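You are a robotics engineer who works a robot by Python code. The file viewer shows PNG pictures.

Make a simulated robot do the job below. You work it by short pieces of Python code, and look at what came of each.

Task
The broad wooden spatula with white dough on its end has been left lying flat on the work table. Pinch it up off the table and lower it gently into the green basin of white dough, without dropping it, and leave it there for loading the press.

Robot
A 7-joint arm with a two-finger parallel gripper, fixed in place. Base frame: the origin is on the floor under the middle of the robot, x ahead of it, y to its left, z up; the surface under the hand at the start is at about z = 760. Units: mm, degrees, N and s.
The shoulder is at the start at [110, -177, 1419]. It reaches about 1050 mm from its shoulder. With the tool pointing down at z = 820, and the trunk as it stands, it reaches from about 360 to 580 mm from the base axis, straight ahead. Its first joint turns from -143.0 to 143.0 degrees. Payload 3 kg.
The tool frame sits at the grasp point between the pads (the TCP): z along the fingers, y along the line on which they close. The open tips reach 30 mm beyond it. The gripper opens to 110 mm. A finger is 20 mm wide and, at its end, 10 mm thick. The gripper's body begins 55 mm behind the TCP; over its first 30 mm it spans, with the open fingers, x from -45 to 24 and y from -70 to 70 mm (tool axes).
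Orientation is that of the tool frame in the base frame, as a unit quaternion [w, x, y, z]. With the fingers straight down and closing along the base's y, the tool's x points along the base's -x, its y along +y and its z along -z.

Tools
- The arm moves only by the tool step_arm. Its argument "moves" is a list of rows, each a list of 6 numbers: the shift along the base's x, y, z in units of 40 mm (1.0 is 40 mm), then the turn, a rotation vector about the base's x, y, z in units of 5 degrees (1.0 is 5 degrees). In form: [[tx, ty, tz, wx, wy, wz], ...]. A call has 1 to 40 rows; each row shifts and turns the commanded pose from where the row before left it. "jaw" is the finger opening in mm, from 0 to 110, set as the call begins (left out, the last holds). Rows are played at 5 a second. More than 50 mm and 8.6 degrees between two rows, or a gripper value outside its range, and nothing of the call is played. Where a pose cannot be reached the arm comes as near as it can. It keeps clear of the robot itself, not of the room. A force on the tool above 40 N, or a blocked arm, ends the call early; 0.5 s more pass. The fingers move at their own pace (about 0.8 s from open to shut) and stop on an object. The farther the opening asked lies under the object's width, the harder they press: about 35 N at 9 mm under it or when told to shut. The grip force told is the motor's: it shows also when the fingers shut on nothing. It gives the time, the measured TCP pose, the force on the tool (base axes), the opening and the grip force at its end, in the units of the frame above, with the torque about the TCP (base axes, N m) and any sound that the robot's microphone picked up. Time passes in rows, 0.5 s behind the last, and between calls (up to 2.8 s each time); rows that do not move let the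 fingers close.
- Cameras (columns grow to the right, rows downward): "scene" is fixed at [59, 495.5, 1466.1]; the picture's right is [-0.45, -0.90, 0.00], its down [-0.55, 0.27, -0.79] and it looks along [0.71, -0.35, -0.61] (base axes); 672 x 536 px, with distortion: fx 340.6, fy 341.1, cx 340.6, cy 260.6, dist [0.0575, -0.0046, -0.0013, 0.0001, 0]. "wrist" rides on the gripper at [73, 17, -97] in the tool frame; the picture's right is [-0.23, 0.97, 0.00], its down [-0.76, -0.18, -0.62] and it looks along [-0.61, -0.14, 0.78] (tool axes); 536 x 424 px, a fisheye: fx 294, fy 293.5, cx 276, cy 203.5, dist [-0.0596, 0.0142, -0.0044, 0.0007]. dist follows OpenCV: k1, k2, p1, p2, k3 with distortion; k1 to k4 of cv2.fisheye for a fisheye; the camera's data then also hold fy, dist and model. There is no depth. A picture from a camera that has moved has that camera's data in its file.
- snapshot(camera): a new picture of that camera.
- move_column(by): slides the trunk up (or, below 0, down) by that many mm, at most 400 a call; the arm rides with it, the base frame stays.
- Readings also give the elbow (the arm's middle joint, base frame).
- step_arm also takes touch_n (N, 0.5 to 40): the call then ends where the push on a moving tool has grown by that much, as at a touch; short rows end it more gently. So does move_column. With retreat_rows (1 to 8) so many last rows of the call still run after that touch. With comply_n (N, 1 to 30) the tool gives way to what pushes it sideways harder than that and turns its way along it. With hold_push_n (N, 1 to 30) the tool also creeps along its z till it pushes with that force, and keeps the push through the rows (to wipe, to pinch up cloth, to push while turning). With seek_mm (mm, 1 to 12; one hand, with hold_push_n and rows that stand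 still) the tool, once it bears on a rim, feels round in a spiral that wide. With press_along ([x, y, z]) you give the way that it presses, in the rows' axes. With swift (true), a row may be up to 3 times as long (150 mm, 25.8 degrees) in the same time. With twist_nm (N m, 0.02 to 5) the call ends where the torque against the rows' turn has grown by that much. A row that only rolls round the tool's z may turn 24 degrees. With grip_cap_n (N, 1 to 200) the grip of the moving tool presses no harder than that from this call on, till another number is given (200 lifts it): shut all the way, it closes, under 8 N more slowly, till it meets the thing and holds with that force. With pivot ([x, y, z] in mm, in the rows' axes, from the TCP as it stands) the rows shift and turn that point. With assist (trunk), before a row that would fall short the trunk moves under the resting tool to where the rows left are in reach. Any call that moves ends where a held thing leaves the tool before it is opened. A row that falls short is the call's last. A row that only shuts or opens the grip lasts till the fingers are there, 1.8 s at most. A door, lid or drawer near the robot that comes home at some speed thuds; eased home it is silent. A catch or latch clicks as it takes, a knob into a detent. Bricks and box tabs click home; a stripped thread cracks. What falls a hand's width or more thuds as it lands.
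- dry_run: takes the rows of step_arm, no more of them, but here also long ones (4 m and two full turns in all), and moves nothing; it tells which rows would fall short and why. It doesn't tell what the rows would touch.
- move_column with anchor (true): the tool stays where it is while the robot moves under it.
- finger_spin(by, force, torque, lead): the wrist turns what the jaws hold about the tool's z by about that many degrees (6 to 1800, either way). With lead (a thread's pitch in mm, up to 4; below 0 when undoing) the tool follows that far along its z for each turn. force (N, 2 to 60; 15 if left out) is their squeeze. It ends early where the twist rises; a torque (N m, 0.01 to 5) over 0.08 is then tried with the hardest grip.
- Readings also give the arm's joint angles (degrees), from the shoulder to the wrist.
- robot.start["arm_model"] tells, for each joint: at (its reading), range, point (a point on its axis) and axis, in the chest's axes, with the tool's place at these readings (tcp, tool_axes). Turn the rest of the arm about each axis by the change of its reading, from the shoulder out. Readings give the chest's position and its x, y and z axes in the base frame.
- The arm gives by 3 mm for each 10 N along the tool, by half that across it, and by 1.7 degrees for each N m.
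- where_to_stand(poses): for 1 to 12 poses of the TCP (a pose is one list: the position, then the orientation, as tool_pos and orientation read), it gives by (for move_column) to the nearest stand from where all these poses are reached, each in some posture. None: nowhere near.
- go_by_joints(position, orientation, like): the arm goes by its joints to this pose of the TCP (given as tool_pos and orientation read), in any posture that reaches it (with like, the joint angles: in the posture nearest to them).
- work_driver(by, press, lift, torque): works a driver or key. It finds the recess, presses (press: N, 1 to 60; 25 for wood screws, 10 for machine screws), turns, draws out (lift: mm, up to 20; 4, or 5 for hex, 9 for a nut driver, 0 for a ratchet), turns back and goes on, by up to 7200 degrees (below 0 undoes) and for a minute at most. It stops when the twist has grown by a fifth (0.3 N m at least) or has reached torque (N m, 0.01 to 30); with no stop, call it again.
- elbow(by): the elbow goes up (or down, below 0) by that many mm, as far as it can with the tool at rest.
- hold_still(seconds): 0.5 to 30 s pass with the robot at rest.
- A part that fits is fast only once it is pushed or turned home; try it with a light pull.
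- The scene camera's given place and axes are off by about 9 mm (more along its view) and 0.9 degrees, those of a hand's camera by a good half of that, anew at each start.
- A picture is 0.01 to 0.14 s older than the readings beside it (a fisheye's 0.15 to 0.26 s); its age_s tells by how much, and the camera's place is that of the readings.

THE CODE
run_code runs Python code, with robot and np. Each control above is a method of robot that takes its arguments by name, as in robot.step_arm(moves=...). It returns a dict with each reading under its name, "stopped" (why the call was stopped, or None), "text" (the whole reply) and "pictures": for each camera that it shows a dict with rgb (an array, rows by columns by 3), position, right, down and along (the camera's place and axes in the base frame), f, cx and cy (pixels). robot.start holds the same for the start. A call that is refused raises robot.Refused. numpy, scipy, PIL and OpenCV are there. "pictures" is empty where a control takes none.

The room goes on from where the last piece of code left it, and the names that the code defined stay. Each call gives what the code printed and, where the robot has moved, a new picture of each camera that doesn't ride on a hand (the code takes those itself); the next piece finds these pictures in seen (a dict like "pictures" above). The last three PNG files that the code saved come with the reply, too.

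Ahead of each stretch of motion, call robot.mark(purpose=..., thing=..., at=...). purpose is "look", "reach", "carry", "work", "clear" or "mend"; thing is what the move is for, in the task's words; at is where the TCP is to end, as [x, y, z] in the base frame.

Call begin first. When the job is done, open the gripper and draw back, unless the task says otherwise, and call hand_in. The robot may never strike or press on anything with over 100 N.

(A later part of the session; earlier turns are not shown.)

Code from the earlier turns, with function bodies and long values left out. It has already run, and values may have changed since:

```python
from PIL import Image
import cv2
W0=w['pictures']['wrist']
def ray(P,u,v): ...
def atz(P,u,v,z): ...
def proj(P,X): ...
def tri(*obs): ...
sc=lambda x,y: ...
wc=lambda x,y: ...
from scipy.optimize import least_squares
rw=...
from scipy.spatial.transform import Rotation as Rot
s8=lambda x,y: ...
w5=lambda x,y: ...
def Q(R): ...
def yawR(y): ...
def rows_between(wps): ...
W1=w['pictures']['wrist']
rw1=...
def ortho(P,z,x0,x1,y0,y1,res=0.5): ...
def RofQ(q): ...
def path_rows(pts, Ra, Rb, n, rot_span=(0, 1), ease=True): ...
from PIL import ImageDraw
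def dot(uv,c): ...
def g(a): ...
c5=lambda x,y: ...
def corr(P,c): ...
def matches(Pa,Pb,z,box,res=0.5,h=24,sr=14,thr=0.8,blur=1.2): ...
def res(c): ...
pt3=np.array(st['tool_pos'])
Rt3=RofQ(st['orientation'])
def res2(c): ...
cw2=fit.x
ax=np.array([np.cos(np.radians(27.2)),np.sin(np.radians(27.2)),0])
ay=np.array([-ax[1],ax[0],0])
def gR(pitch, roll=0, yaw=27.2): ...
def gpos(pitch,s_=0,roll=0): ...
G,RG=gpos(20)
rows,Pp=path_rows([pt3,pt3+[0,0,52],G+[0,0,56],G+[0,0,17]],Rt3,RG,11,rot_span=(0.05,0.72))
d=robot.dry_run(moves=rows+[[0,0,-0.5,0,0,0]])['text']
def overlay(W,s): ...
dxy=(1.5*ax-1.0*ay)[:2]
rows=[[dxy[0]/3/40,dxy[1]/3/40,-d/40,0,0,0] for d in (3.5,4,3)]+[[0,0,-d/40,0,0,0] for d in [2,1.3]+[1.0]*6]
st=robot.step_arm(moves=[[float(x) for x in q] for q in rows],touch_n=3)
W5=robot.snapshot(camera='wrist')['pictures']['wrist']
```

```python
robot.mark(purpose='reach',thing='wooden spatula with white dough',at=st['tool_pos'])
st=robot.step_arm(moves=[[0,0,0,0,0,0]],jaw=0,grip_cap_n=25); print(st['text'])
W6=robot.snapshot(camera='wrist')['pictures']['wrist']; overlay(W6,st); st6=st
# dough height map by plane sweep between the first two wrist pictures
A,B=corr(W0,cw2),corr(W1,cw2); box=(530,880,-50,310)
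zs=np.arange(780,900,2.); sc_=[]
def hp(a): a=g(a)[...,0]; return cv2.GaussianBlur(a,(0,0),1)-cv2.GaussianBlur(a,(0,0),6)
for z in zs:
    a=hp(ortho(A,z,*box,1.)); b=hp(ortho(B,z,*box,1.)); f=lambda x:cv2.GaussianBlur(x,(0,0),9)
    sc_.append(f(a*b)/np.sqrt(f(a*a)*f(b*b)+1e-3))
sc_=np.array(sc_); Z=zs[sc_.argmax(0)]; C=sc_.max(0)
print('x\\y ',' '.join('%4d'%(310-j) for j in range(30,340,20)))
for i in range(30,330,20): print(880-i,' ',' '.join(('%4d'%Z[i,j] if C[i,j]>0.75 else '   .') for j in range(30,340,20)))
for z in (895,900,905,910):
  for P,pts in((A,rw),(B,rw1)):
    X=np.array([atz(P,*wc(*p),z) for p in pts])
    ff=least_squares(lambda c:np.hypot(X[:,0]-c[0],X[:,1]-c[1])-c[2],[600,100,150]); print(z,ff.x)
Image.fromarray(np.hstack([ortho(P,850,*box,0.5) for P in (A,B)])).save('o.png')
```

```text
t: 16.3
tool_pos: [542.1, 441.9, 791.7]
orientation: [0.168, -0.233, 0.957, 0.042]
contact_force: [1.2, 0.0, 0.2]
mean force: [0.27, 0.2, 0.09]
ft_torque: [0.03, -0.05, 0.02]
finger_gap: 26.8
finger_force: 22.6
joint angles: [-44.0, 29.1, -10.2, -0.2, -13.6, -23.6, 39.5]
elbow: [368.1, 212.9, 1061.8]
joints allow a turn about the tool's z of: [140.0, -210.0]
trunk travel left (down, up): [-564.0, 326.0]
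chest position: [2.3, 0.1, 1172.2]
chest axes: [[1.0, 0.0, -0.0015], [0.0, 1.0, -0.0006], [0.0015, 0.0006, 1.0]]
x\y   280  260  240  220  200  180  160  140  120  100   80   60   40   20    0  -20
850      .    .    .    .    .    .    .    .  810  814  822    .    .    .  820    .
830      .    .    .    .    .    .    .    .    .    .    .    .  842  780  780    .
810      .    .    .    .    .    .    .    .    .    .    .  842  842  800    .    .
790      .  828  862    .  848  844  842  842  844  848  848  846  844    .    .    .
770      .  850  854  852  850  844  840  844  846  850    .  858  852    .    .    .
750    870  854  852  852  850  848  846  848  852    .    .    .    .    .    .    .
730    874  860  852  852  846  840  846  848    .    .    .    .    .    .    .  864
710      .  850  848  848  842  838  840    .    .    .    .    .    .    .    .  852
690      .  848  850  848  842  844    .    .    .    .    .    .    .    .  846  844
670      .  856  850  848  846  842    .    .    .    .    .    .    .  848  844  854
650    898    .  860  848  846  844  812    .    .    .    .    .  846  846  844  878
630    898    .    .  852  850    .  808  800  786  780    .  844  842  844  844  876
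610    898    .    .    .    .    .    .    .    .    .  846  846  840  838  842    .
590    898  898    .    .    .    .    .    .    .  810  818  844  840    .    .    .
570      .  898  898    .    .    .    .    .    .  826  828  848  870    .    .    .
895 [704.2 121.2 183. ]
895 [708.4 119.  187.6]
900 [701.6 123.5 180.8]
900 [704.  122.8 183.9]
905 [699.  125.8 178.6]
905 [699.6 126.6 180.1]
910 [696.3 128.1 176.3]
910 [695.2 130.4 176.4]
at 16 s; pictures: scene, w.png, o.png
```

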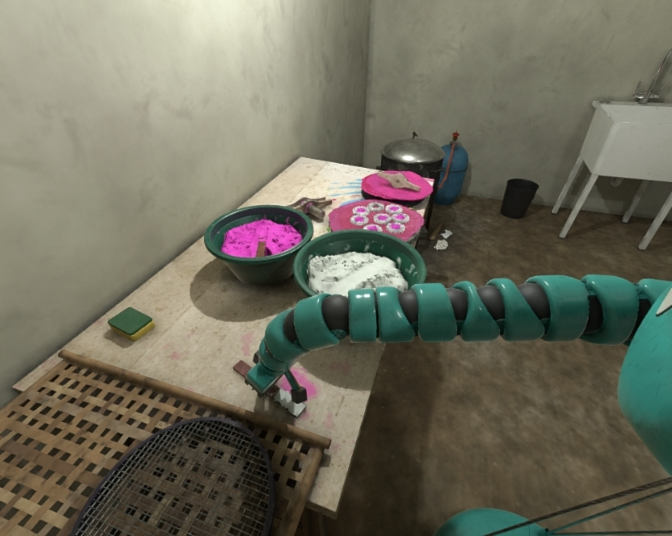

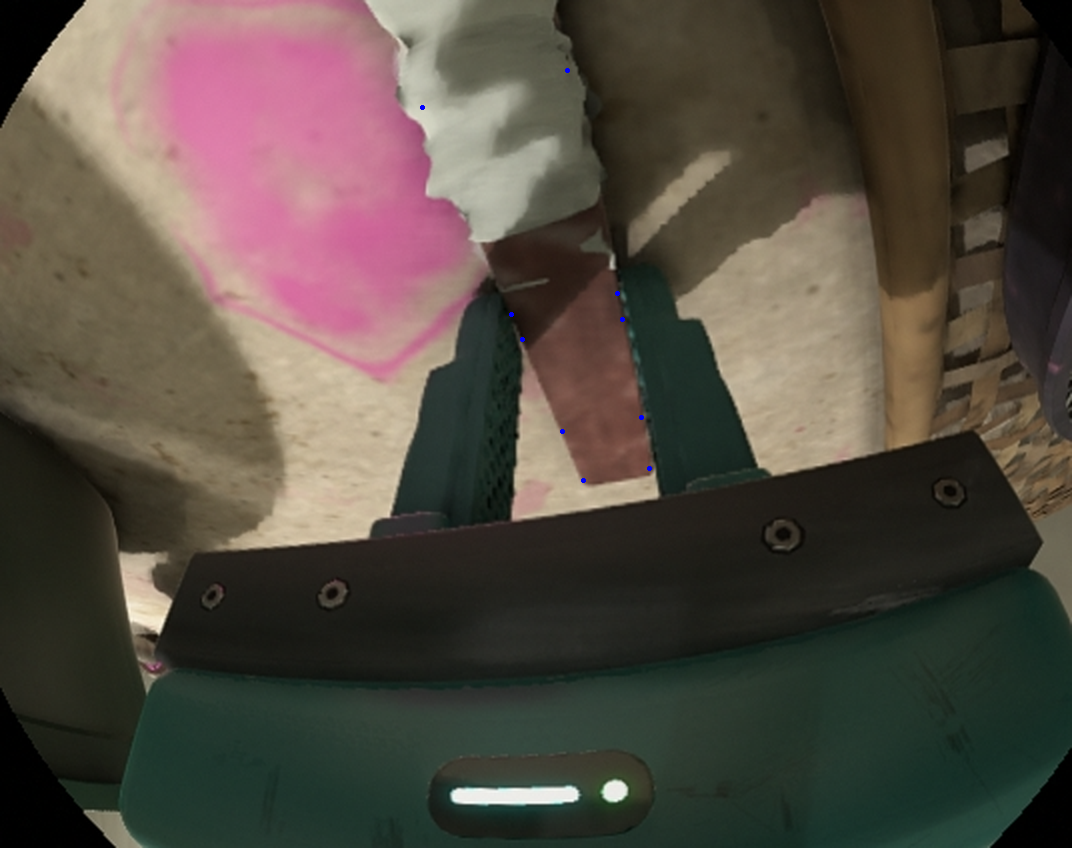

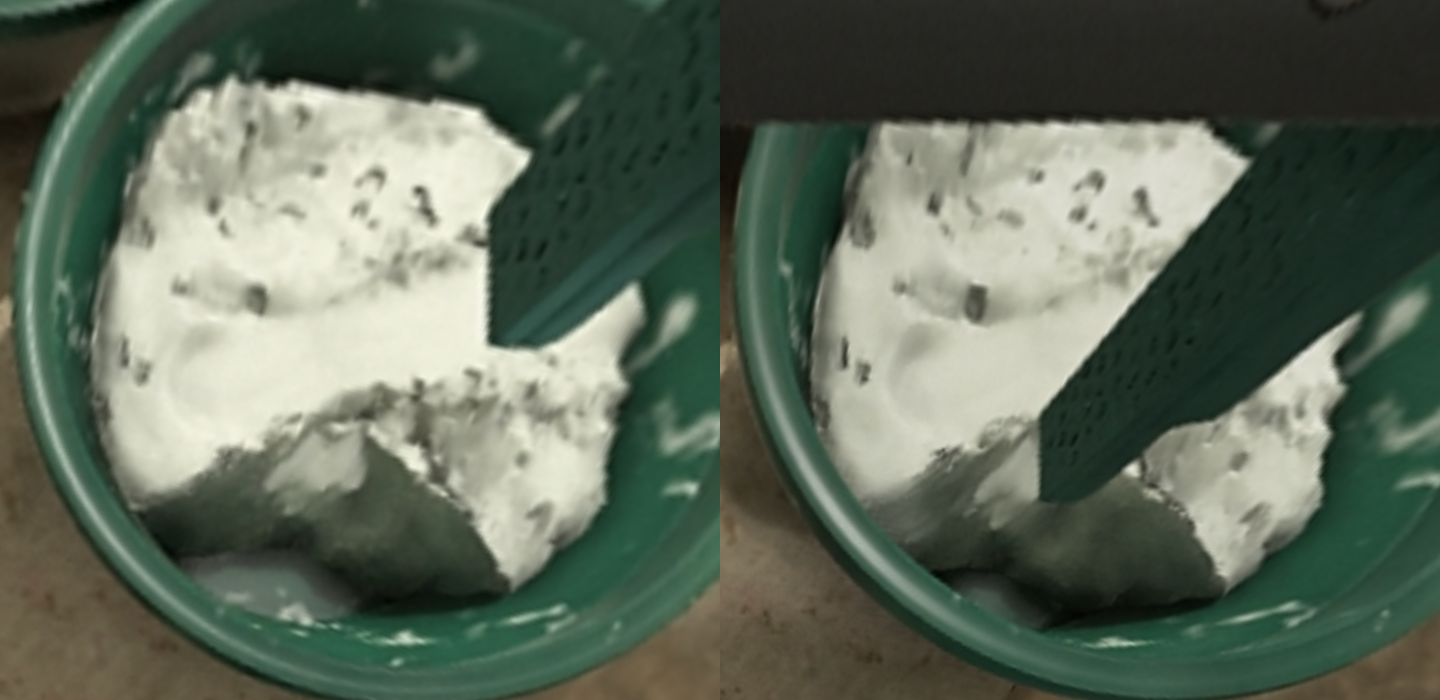

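```python
p6=np.array(st6['tool_pos']); R6=RofQ(st6['orientation'])
PL=np.array([728.,116.,883.]); RP=gR(20,0,63)
rows,Pp=path_rows([p6,p6+[0,0,60],p6+[6,-16,100]],RG,RG,7)
d=robot.dry_run(moves=rows)['text']; print(d)
if 'every row' in d:
    robot.mark(purpose='carry',thing='wooden spatula with white dough',at=PL.tolist())
    st=robot.step_arm(moves=rows); print(st['text'])
    W7=robot.snapshot(camera='wrist')['pictures']['wrist']
    Image.fromarray(W7['rgb']).resize((1072,848),Image.LANCZOS).save('w.png')
```

```text
every row is in reach
t: 18.1
tool_pos: [546.2, 426.0, 891.8]
orientation: [0.169, -0.234, 0.957, 0.042]
contact_force: [-0.1, 0.9, -0.1]
ft_torque: [-0.01, 0.03, -0.03]
finger_gap: 26.8
finger_force: 22.3
joint angles: [-28.2, 31.7, -20.3, 1.1, -10.0, -27.7, 41.5]
elbow: [384.3, 184.2, 1123.2]
joints allow a turn about the tool's z of: [150.0, -210.0]
trunk travel left (down, up): [-564.0, 326.0]
chest position: [2.2, 0.6, 1173.4]
chest axes: [[1.0, 0.0, -0.0016], [0.0, 1.0, -0.0005], [0.0016, 0.0005, 1.0]]
at 18 s; pictures: scene, w.png
```

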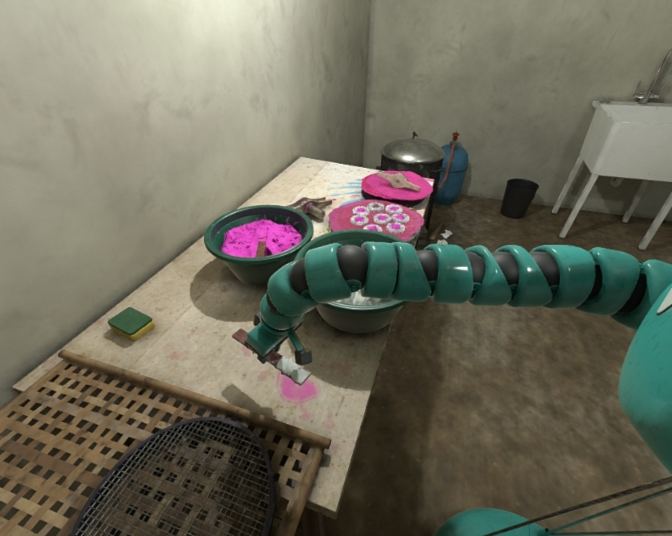

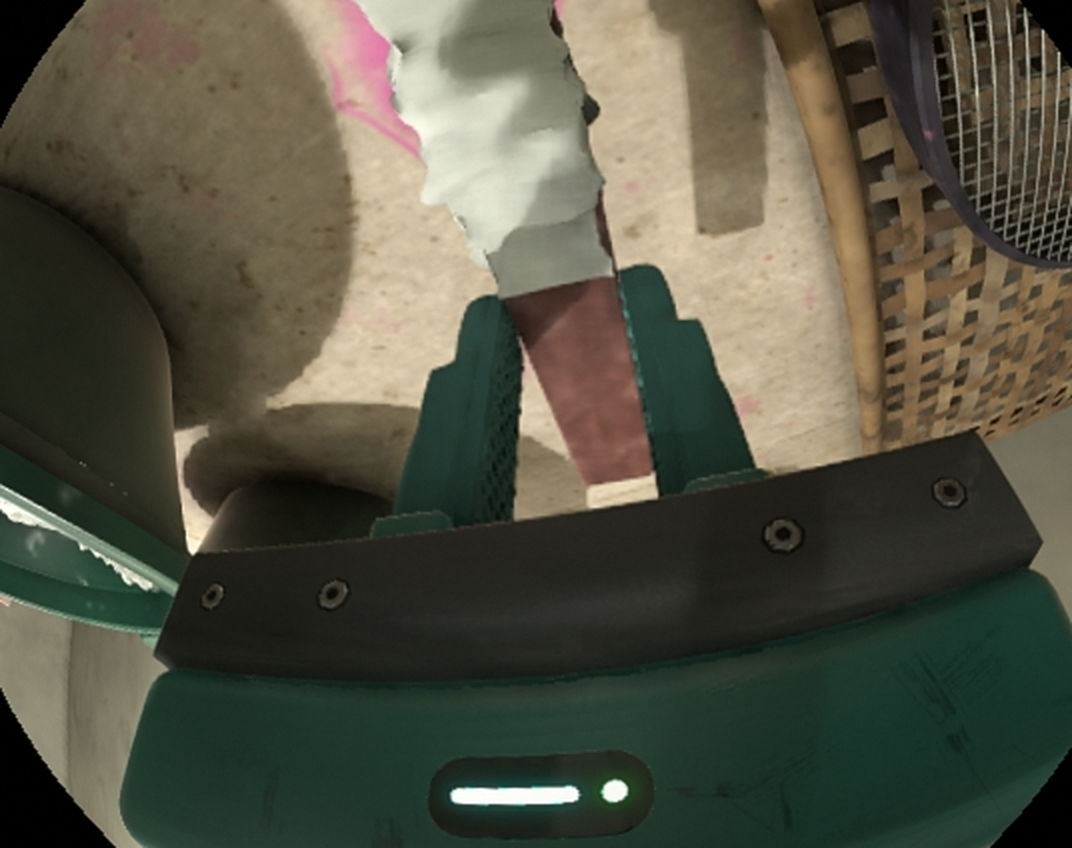

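```python
p7=np.array(st['tool_pos']); R7=RofQ(st['orientation'])
end=PL+[0,0,52]
rows,Pp=path_rows([p7,p7+[15,-45,125],end+[-5,10,85],end],RG,RP,19,rot_span=(0.1,0.85))
Rr=RG; worst=1e9
for i,p in enumerate(Pp):
    if i: Rr=Rot.from_rotvec(np.radians(np.array(rows[i-1][3:])*5))*Rr
    c=p+Rr.apply([10,0,30]); b=Rr.apply([0,1,0]); a=np.cross(b,[0,0,1])
    X=np.array([c+a*s+b*t for s in np.linspace(-100,112,20) for t in(-25,0,25)])
    dd=np.hypot(np.hypot(X[:,0]-698,X[:,1]-127)-170,X[:,2]-905).min()-10; worst=min(worst,dd); print(p,round(dd))
d=robot.dry_run(moves=rows+[[0,0,-0.8,0,0,0]]*2)['text']; print(d,worst)
if 'every row' in d and worst>20:
    robot.mark(purpose='carry',thing='wooden spatula with white dough',at=PL.tolist())
    st=robot.step_arm(moves=rows); print(st['text'])
    W8=robot.snapshot(camera='wrist')['pictures']['wrist']
    Image.fromarray(W8['rgb']).resize((1072,848),Image.LANCZOS).save('w.png')
```

```text
[546.2 426.  891.8] 137
[547.2 423.2 898.8] 132
[549.4 418.  909.2] 125
[553.4 409.5 922. ] 113
[559.6 397.3 936. ] 99
[568.4 381.1 949.8] 80
[579.4 361.4 962.4] 60
[592.4 338.8 973.3] 42
[607.  314.1 981.9] 36
[622.6 288.1 988.1] 41
[638.7 261.5 991.8] 45
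[654.8 235.  993.1] 47
[670.4 209.6 991.9] 45
[685.1 185.7 988.4] 42
[698.4 164.3 982.4] 39
[709.7 146.1 974.2] 40
[718.5 131.8 964.1] 36
[724.3 122.3 952.8] 32
[727.1 117.5 942.4] 30
[728. 116. 935.] 30
every row is in reach 30.292530100652833
t: 23.0
tool_pos: [729.3, 117.2, 936.5]
orientation: [0.148, -0.515, 0.839, 0.094]
contact_force: [0.1, -0.2, -0.1]
ft_torque: [-0.01, 0.0, 0.01]
finger_gap: 26.8
finger_force: 22.2
joint angles: [24.8, 29.1, -30.5, 6.6, 7.0, -32.3, -25.2]
elbow: [519.3, -86.4, 1115.9]
joints allow a turn about the tool's z of: [200.0, -140.0]
trunk travel left (down, up): [-564.0, 326.0]
chest position: [3.5, -0.6, 1173.5]
chest axes: [[1.0, 0.0, -0.0023], [0.0, 1.0, 0.0009], [0.0023, -0.0009, 1.0]]
at 23 s; pictures: scene, w.png
```

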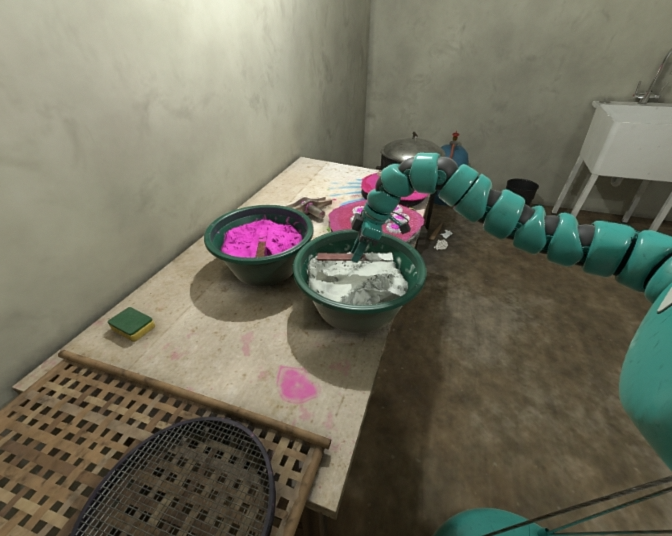

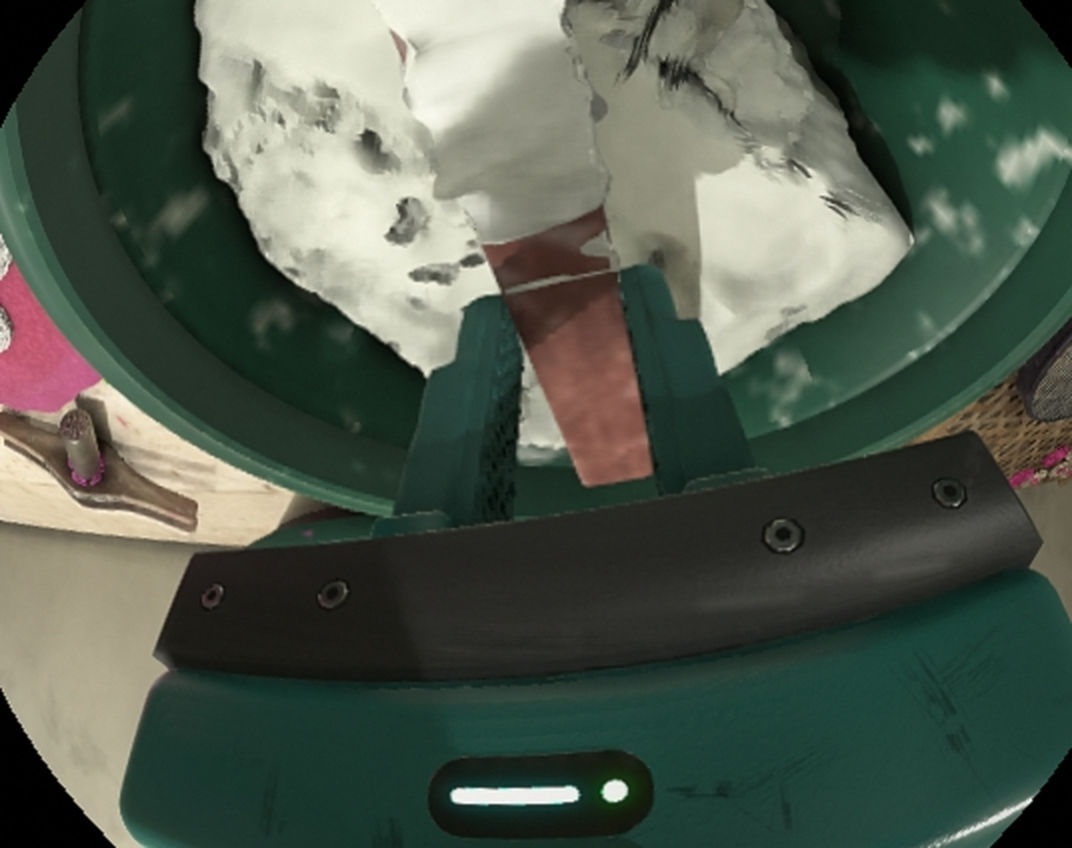

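```python
S8=seen['scene']; p8=np.array(st['tool_pos']); R8=RofQ(st['orientation']); Cc=corr(W8,cw2)
for a,b in [((717,555),(656,260)),((625,717),(400,232)),((555,705),(372,150)),((893,600),(785,320))]:
    print(tri((A,*w5(*a)),(Cc,*wc(*b))))
c=p8+R8.apply([10,0,30]); b=R8.apply([0,1,0]); a=np.cross(b,[0,0,1])
foot=[c+a*s+b*t for s,t in((-96,-16),(-96,16),(111,14),(111,-14))]; print(np.array(foot))
ims=[]
for P in (A,Cc):
    im=Image.fromarray(ortho(P,850,*box,0.5)); dr=ImageDraw.Draw(im)
    dr.polygon([((310-f[1])*2,(880-f[0])*2) for f in foot],outline='blue'); ims.append(np.array(im))
Image.fromarray(np.hstack(ims)).save('o.png')
Image.fromarray(S8['rgb']).crop((280,190,440,340)).resize((1120,1050),Image.LANCZOS).save('s.png')
```

```text
(array([729.9, 181.2, 848.9]), [0.3, 0.3])
(array([802.5, 116.2, 829.4]), [1.9, 1.9])
(array([789.4,  86.6, 821.7]), [6.4, 6.4])
(array([720.8, 239. , 874. ]), [24.4, 24.4])
[[700.5  25.3 904.8]
 [671.9  39.7 905. ]
 [767.3 223.5 905. ]
 [792.2 210.8 904.8]]
at 23 s; pictures: o.png, s.png
```

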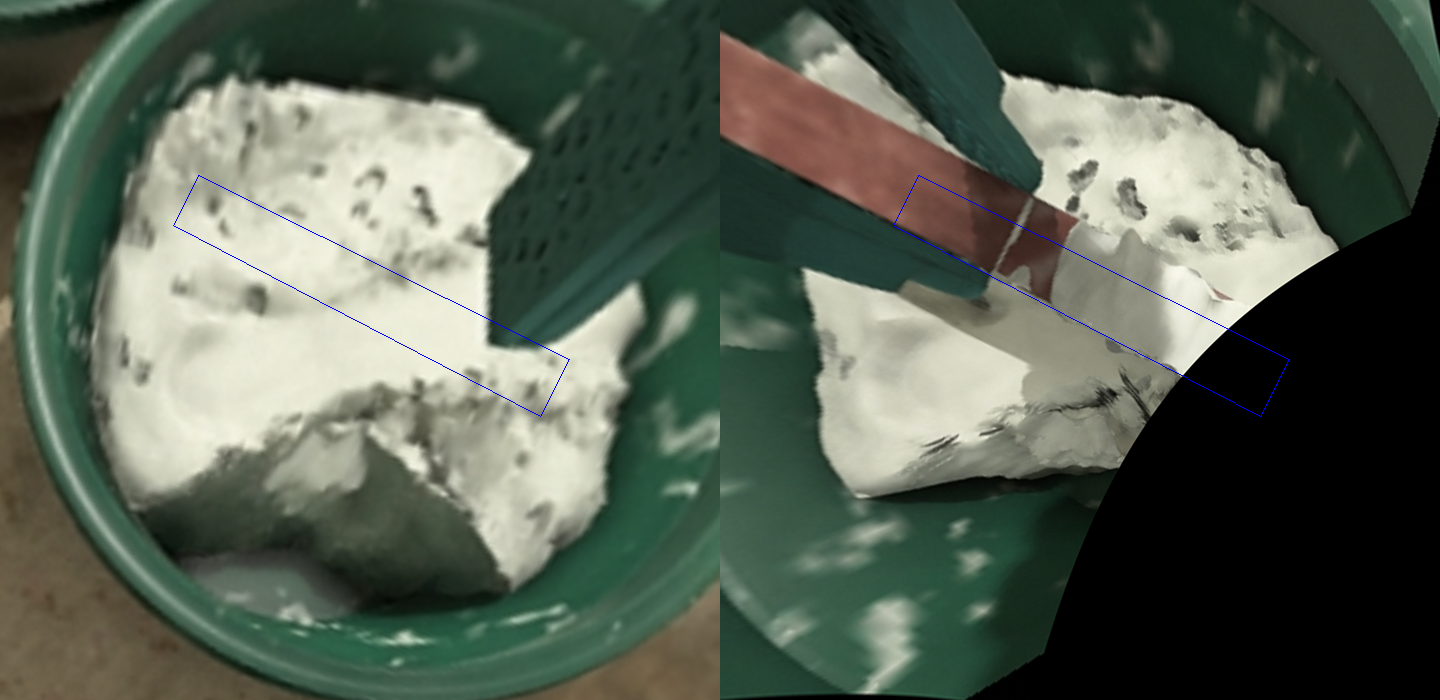

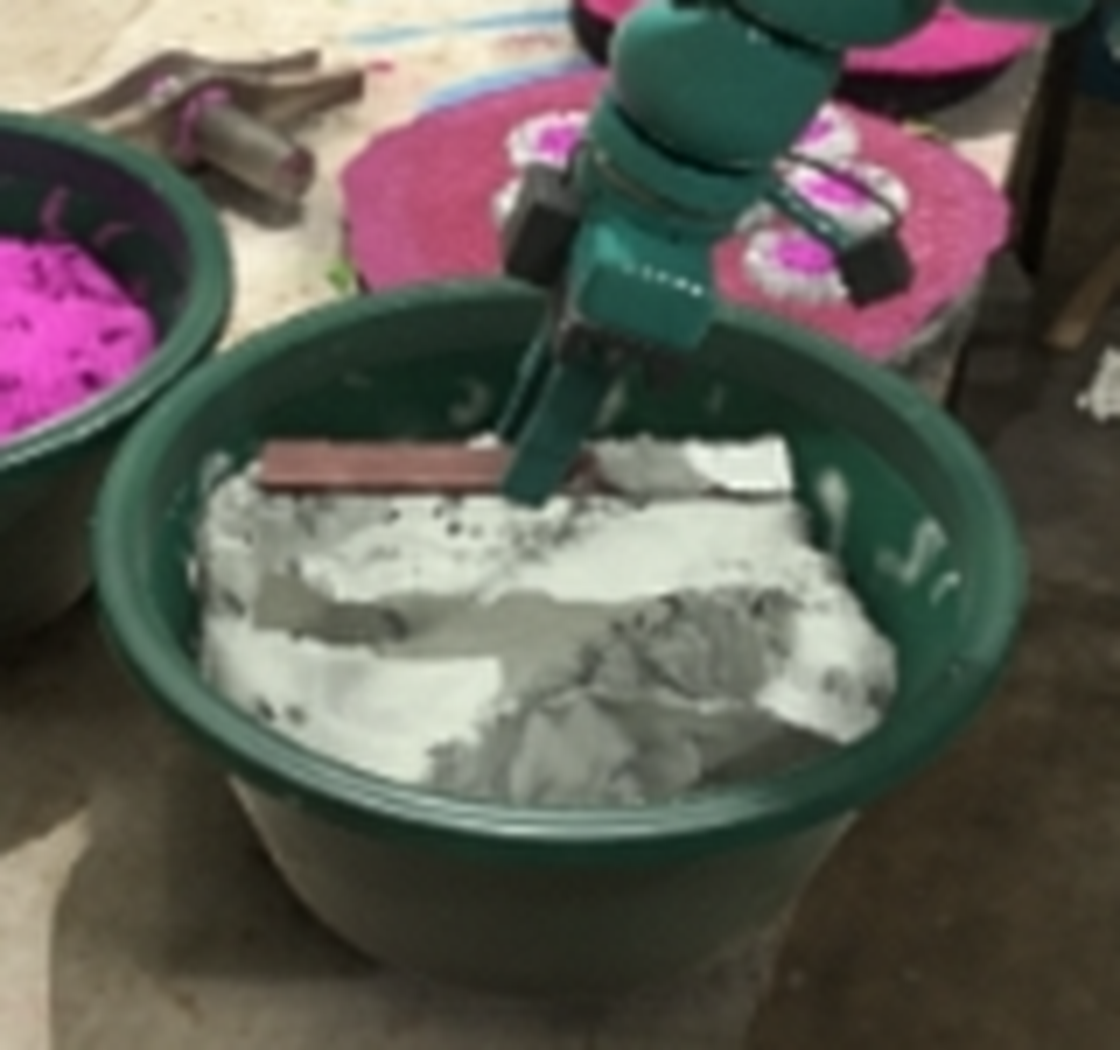

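```python
robot.mark(purpose='carry',thing='wooden spatula with white dough',at=[727,113,885])
rows=[[-1/7/40,-3/7/40,-4.8/40,0,0,0]]*7+[[0,0,-d/40,0,0,0] for d in [3.5,2.5,1.7]+[1.2]*16]
st=robot.step_arm(moves=rows,touch_n=2); print(st['text'])
W9=robot.snapshot(camera='wrist')['pictures']['wrist']; S9=robot.snapshot(camera='scene')['pictures']['scene']
Image.fromarray(W9['rgb']).resize((1072,848),Image.LANCZOS).save('w.png')
Image.fromarray(S9['rgb']).crop((280,190,440,340)).resize((1120,1050),Image.LANCZOS).save('s.png')
```

```text
t: 25.3
tool_pos: [728.1, 113.1, 900.5]
orientation: [0.148, -0.515, 0.839, 0.094]
contact_force: [-1.5, -1.4, -0.5]
ft_torque: [-0.04, 0.01, 0.02]
finger_gap: 26.8
finger_force: 23.2
joint angles: [27.6, 28.3, -32.1, 5.5, 4.7, -30.6, -26.2]
elbow: [517.2, -88.2, 1095.0]
joints allow a turn about the tool's z of: [200.0, -140.0]
trunk travel left (down, up): [-566.0, 324.0]
chest position: [3.3, -0.9, 1173.5]
chest axes: [[1.0, 0.0, -0.0021], [0.0, 1.0, 0.0011], [0.0021, -0.0011, 1.0]]
stopped in row 9: the force on the tool changed by as much as was asked; the commanded pose now lies on the row's line, as far along as the tool got
at 25 s; pictures: scene, w.png, s.png
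```

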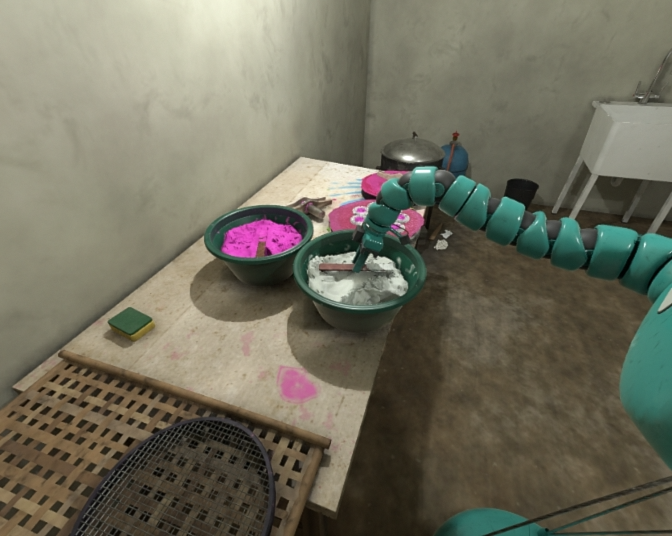

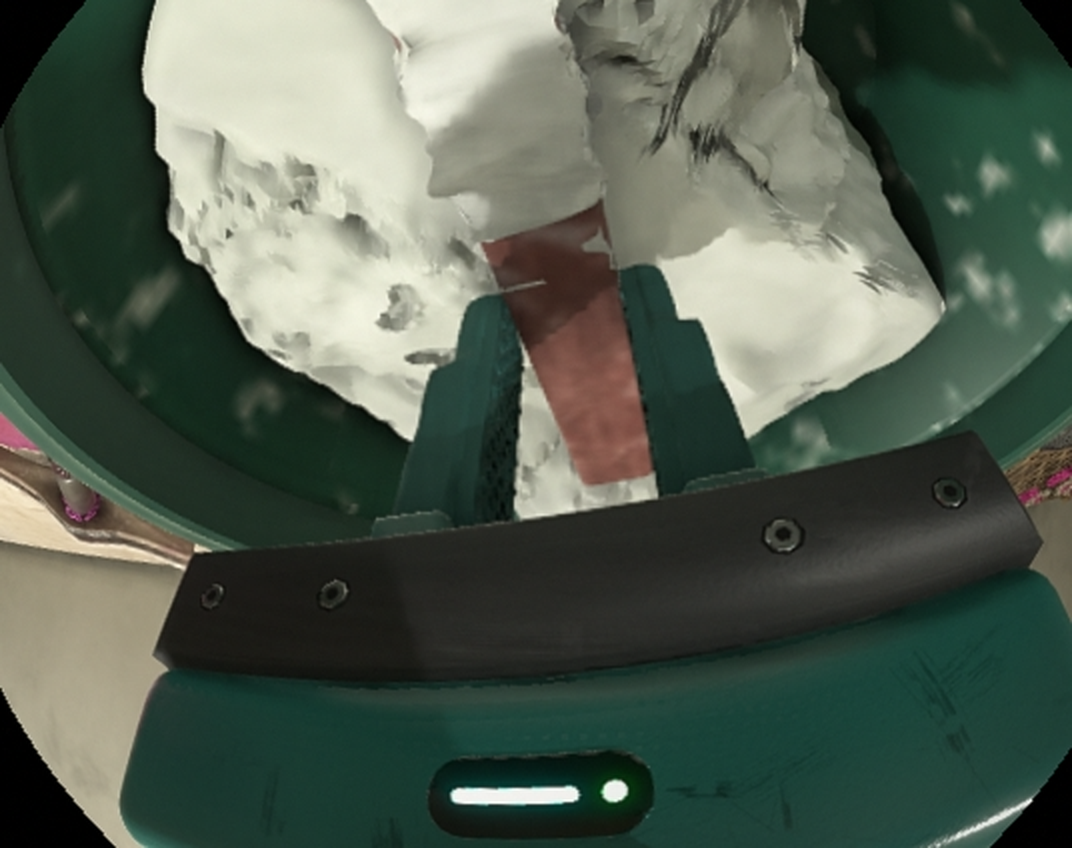

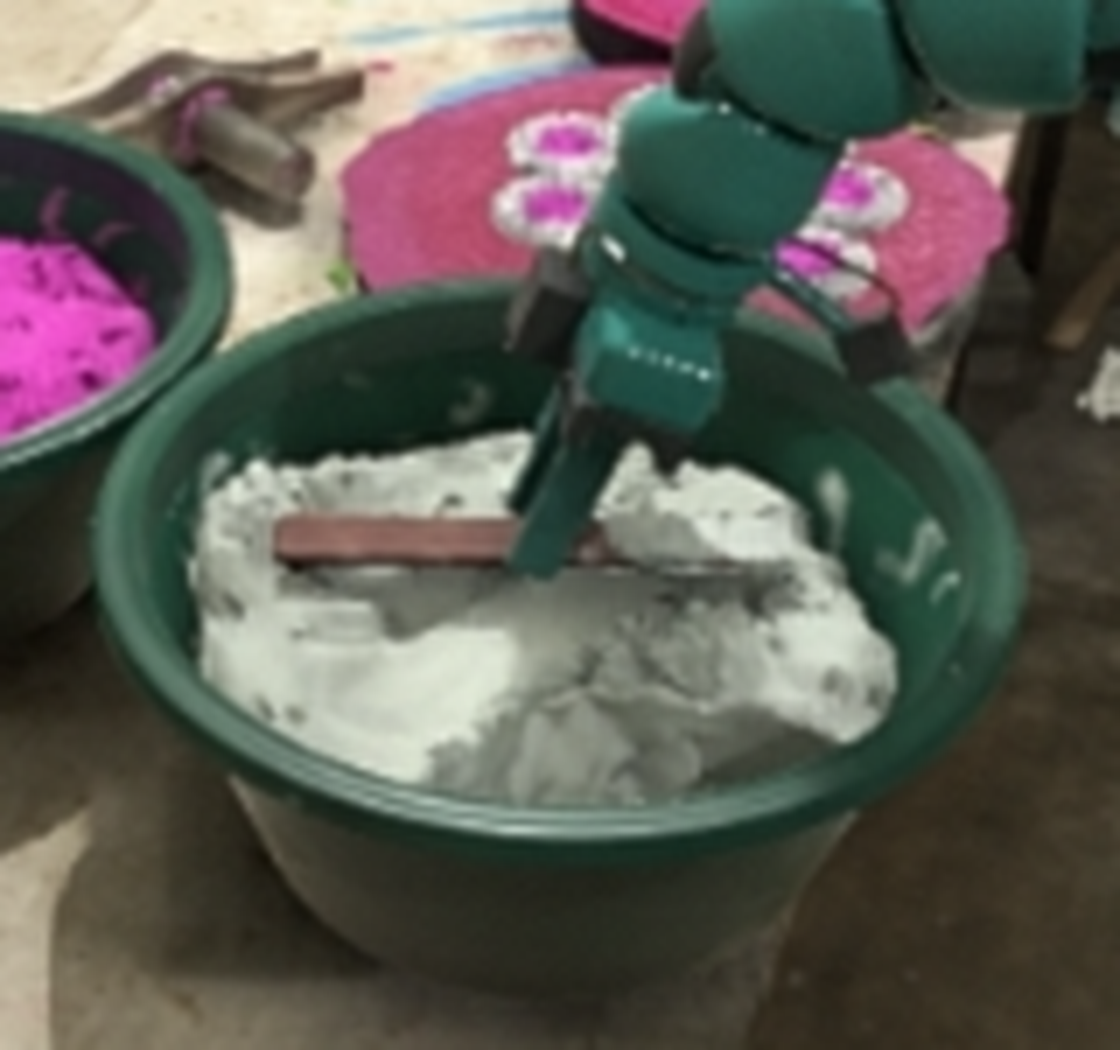

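```python
st9=st; p9=np.array(st['tool_pos']); R9=RofQ(st['orientation']); D=corr(W9,cw2)
def sweep(Pa,Pb,box,zs,s=6,bl=1):
    out=[]
    for z in zs:
        def h(P): a=g(ortho(P,z,*box,1.))[...,0]; return cv2.GaussianBlur(a,(0,0),bl)-cv2.GaussianBlur(a,(0,0),5)
        a=h(Pa); b=h(Pb); f=lambda x:cv2.GaussianBlur(x,(0,0),s)
        out.append(f(a*b)/np.sqrt(f(a*a)*f(b*b)+1e-3))
    out=np.array(out); return zs[out.argmax(0)],out.max(0)
for Pa,Pb,bl,th in((Cc,D,0.7,0.75),(A,D,1.6,0.65)):
    Z,C=sweep(Pa,Pb,box,np.arange(815,890,1.),bl=bl)
    print('x\\y ',' '.join('%4d'%(310-j) for j in range(70,300,10)))
    for i in range(80,230,10): print(880-i,' ',' '.join(('%4d'%Z[i,j] if C[i,j]>th else '   .') for j in range(70,300,10)))
Image.fromarray(np.hstack([W['rgb'][0:260,170:340] for W in (W7,W8,W9)])).resize((1530,780),Image.LANCZOS).save('o.png')
acc=np.mean([robot.snapshot(camera='scene')['pictures']['scene']['rgb'].astype(float) for _ in range(6)],0).astype(np.uint8)
Image.fromarray(acc).crop((310,245,410,295)).resize((1400,700),Image.BICUBIC).save('s.png')
```

```text
x\y   240  230  220  210  200  190  180  170  160  150  140  130  120  110  100   90   80   70   60   50   40   30   20
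800      .    .    .    .    .    .    .    .    .    .    .    .  841  843  843  841  835  837  848    .  846  848  850
790    850    .    .    .    .    .    .    .    .    .    .    .    .  843  841  843  836  839  841    .    .  845  846
780    853  857    .    .    .    .    .    .    .    .    .    .    .  842  841  838  839  841  841    .    .  847  845
770    856  860  864  868    .    .    .    .    .    .    .    .    .    .  843  840  841  839  839  838    .  852  847
760      .  862  866  870  874    .    .    .    .    .    .    .    .    .    .    .  841  841  837  837    .    .    .
750      .    .    .  872  877    .    .    .    .    .    .    .    .    .    .    .    .    .    .    .    .    .    .
740      .    .    .    .    .    .    .    .    .    .    .    .    .    .    .    .    .    .    .    .    .    .    .
730    826  833    .    .    .    .    .    .    .    .    .    .    .    .    .    .    .    .    .    .    .    .    .
720    828  835  843  850    .    .    .    .    .    .    .    .    .    .    .    .    .    .    .    .    .    .    .
710    832  835  843    .    .    .    .    .    .    .    .    .    .    .    .    .    .    .    .    .    .    .    .
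700    845  832  836    .    .    .    .    .    .    .    .  834  838  840    .    .    .    .    .    .    .    .    .
690    845    .  836  840  833  835    .    .  815  823  827  832  837  839    .    .    .    .    .    .    .    .    .
680    846    .  837  837  836  835  836  815  815  819  823  828  832  836    .    .    .    .    .    .    .    .    .
670    847  834  835  837  838    .  834  817  815  816  820  825  832    .    .    .    .    .    .    .    .    .    .
660    848  845  835  837  838    .    .  815    .  815  821    .    .    .    .    .    .    .    .    .    .    .    .
x\y   240  230  220  210  200  190  180  170  160  150  140  130  120  110  100   90   80   70   60   50   40   30   20
800    871  871    .    .    .    .    .    .    .    .    .    .  850  851  852  851  851  854  857  858    .    .    .
790    872  872    .    .    .    .    .    .    .    .    .    .  851  853  854  854    .  878    .    .    .    .    .
780      .  872    .    .    .    .    .    .    .    .    .    .    .  854  854  854    .    .    .    .    .    .    .
770      .    .    .    .    .    .    .    .    .    .    .    .    .    .  853  853    .    .    .    .    .    .    .
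760      .    .    .    .    .    .  837    .    .    .    .    .    .    .    .  854    .    .    .    .    .    .    .
750      .    .    .    .    .    .    .  836    .    .    .    .    .    .    .  857  855    .    .    .    .    .    .
740      .    .    .    .    .    .    .    .    .    .    .    .    .    .    .    .    .    .    .    .    .    .    .
730      .    .  860    .    .    .    .    .    .    .    .    .    .    .    .    .    .    .    .    .    .    .    .
720      .    .  858  854  852    .    .    .    .    .    .    .    .    .    .    .    .    .    .    .    .    .    .
710      .    .    .  850  852  857  859    .    .    .    .    .    .    .    .    .    .    .    .    .    .    .    .
700      .    .    .  847  849  853  857  860    .    .    .    .    .    .    .    .    .    .    .    .    .    .    .
690      .    .    .  846  846  848  849  851    .    .    .    .    .  862    .    .    .    .    .    .    .    .    .
680      .    .    .  846  847  848  849    .  862  865  872    .    .  862    .    .    .    .    .    .    .    .    .
670    852  853  850  849  848  847  848  876    .    .    .  836  817  817    .    .    .    .    .    .    .    .    .
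660    853  853  851  852    .  848  847    .    .    .    .  834  833    .    .    .    .    .    .    .    .    .    .
at 25 s; pictures: o.png, s.png
```

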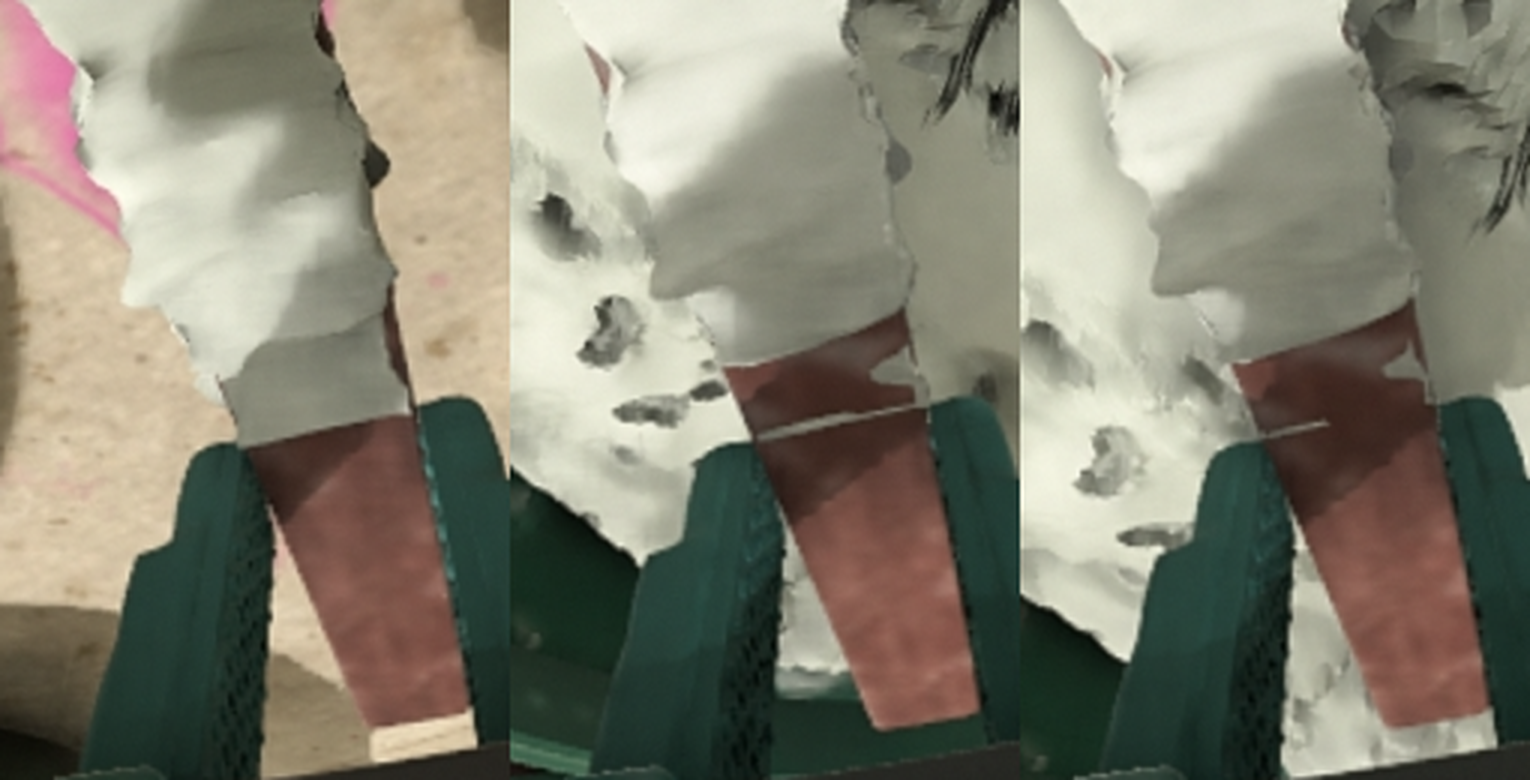

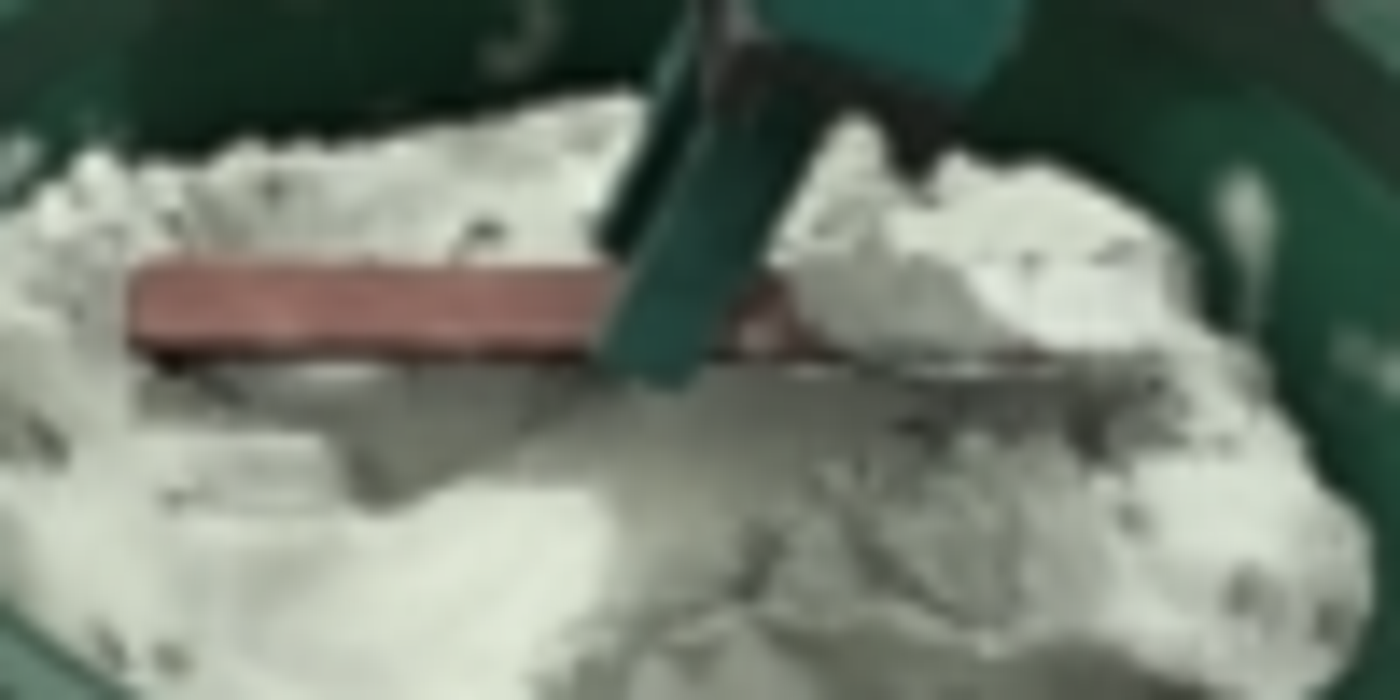

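```python
b=R9.apply([0,1,0]); b[2]=0; b/=np.linalg.norm(b); a=np.cross(b,[0,0,1])
piv=R9.apply([10,0,30])-55*a
rows=[[0,0,-0.25/40,*map(float,b*0.5/5)]]*12
robot.mark(purpose='carry',thing='wooden spatula with white dough',at=[729,115,895])
st=robot.step_arm(moves=rows,touch_n=3,pivot=[float(x) for x in piv]); print(st['text'])
W10=robot.snapshot(camera='wrist')['pictures']['wrist']
print(np.degrees(np.arccos(-RofQ(st['orientation']).apply([0,0,1])[2])))
Image.fromarray(W10['rgb']).resize((1072,848),Image.LANCZOS).save('w.png')
Image.fromarray(np.hstack([W['rgb'][0:260,170:340] for W in (W8,W9,W10)])).resize((1530,780),Image.LANCZOS).save('o.png')
acc=np.mean([robot.snapshot(camera='scene')['pictures']['scene']['rgb'].astype(float) for _ in range(4)],0).astype(np.uint8)
Image.fromarray(acc).crop((310,245,410,295)).resize((1400,700),Image.BICUBIC).save('s.png')
```

```text
t: 26.6
tool_pos: [729.2, 112.9, 899.9]
orientation: [0.138, -0.516, 0.841, 0.086]
contact_force: [-1.3, -2.3, 0.9]
ft_torque: [-0.07, 0.05, -0.01]
finger_gap: 26.8
finger_force: 22.7
joint angles: [25.8, 28.8, -31.1, 5.1, 5.1, -30.7, -26.1]
elbow: [520.8, -86.6, 1103.9]
joints allow a turn about the tool's z of: [200.0, -140.0]
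trunk travel left (down, up): [-566.0, 324.0]
chest position: [3.3, -0.9, 1173.5]
chest axes: [[1.0, 0.0, -0.0021], [0.0, 1.0, 0.0011], [0.0021, -0.0011, 1.0]]
stopped in row 4: the force on the tool changed by as much as was asked; the commanded pose now lies on the row's line, as far along as the tool got
18.716343732450945
at 27 s; pictures: scene, w.png, o.png, s.png
```

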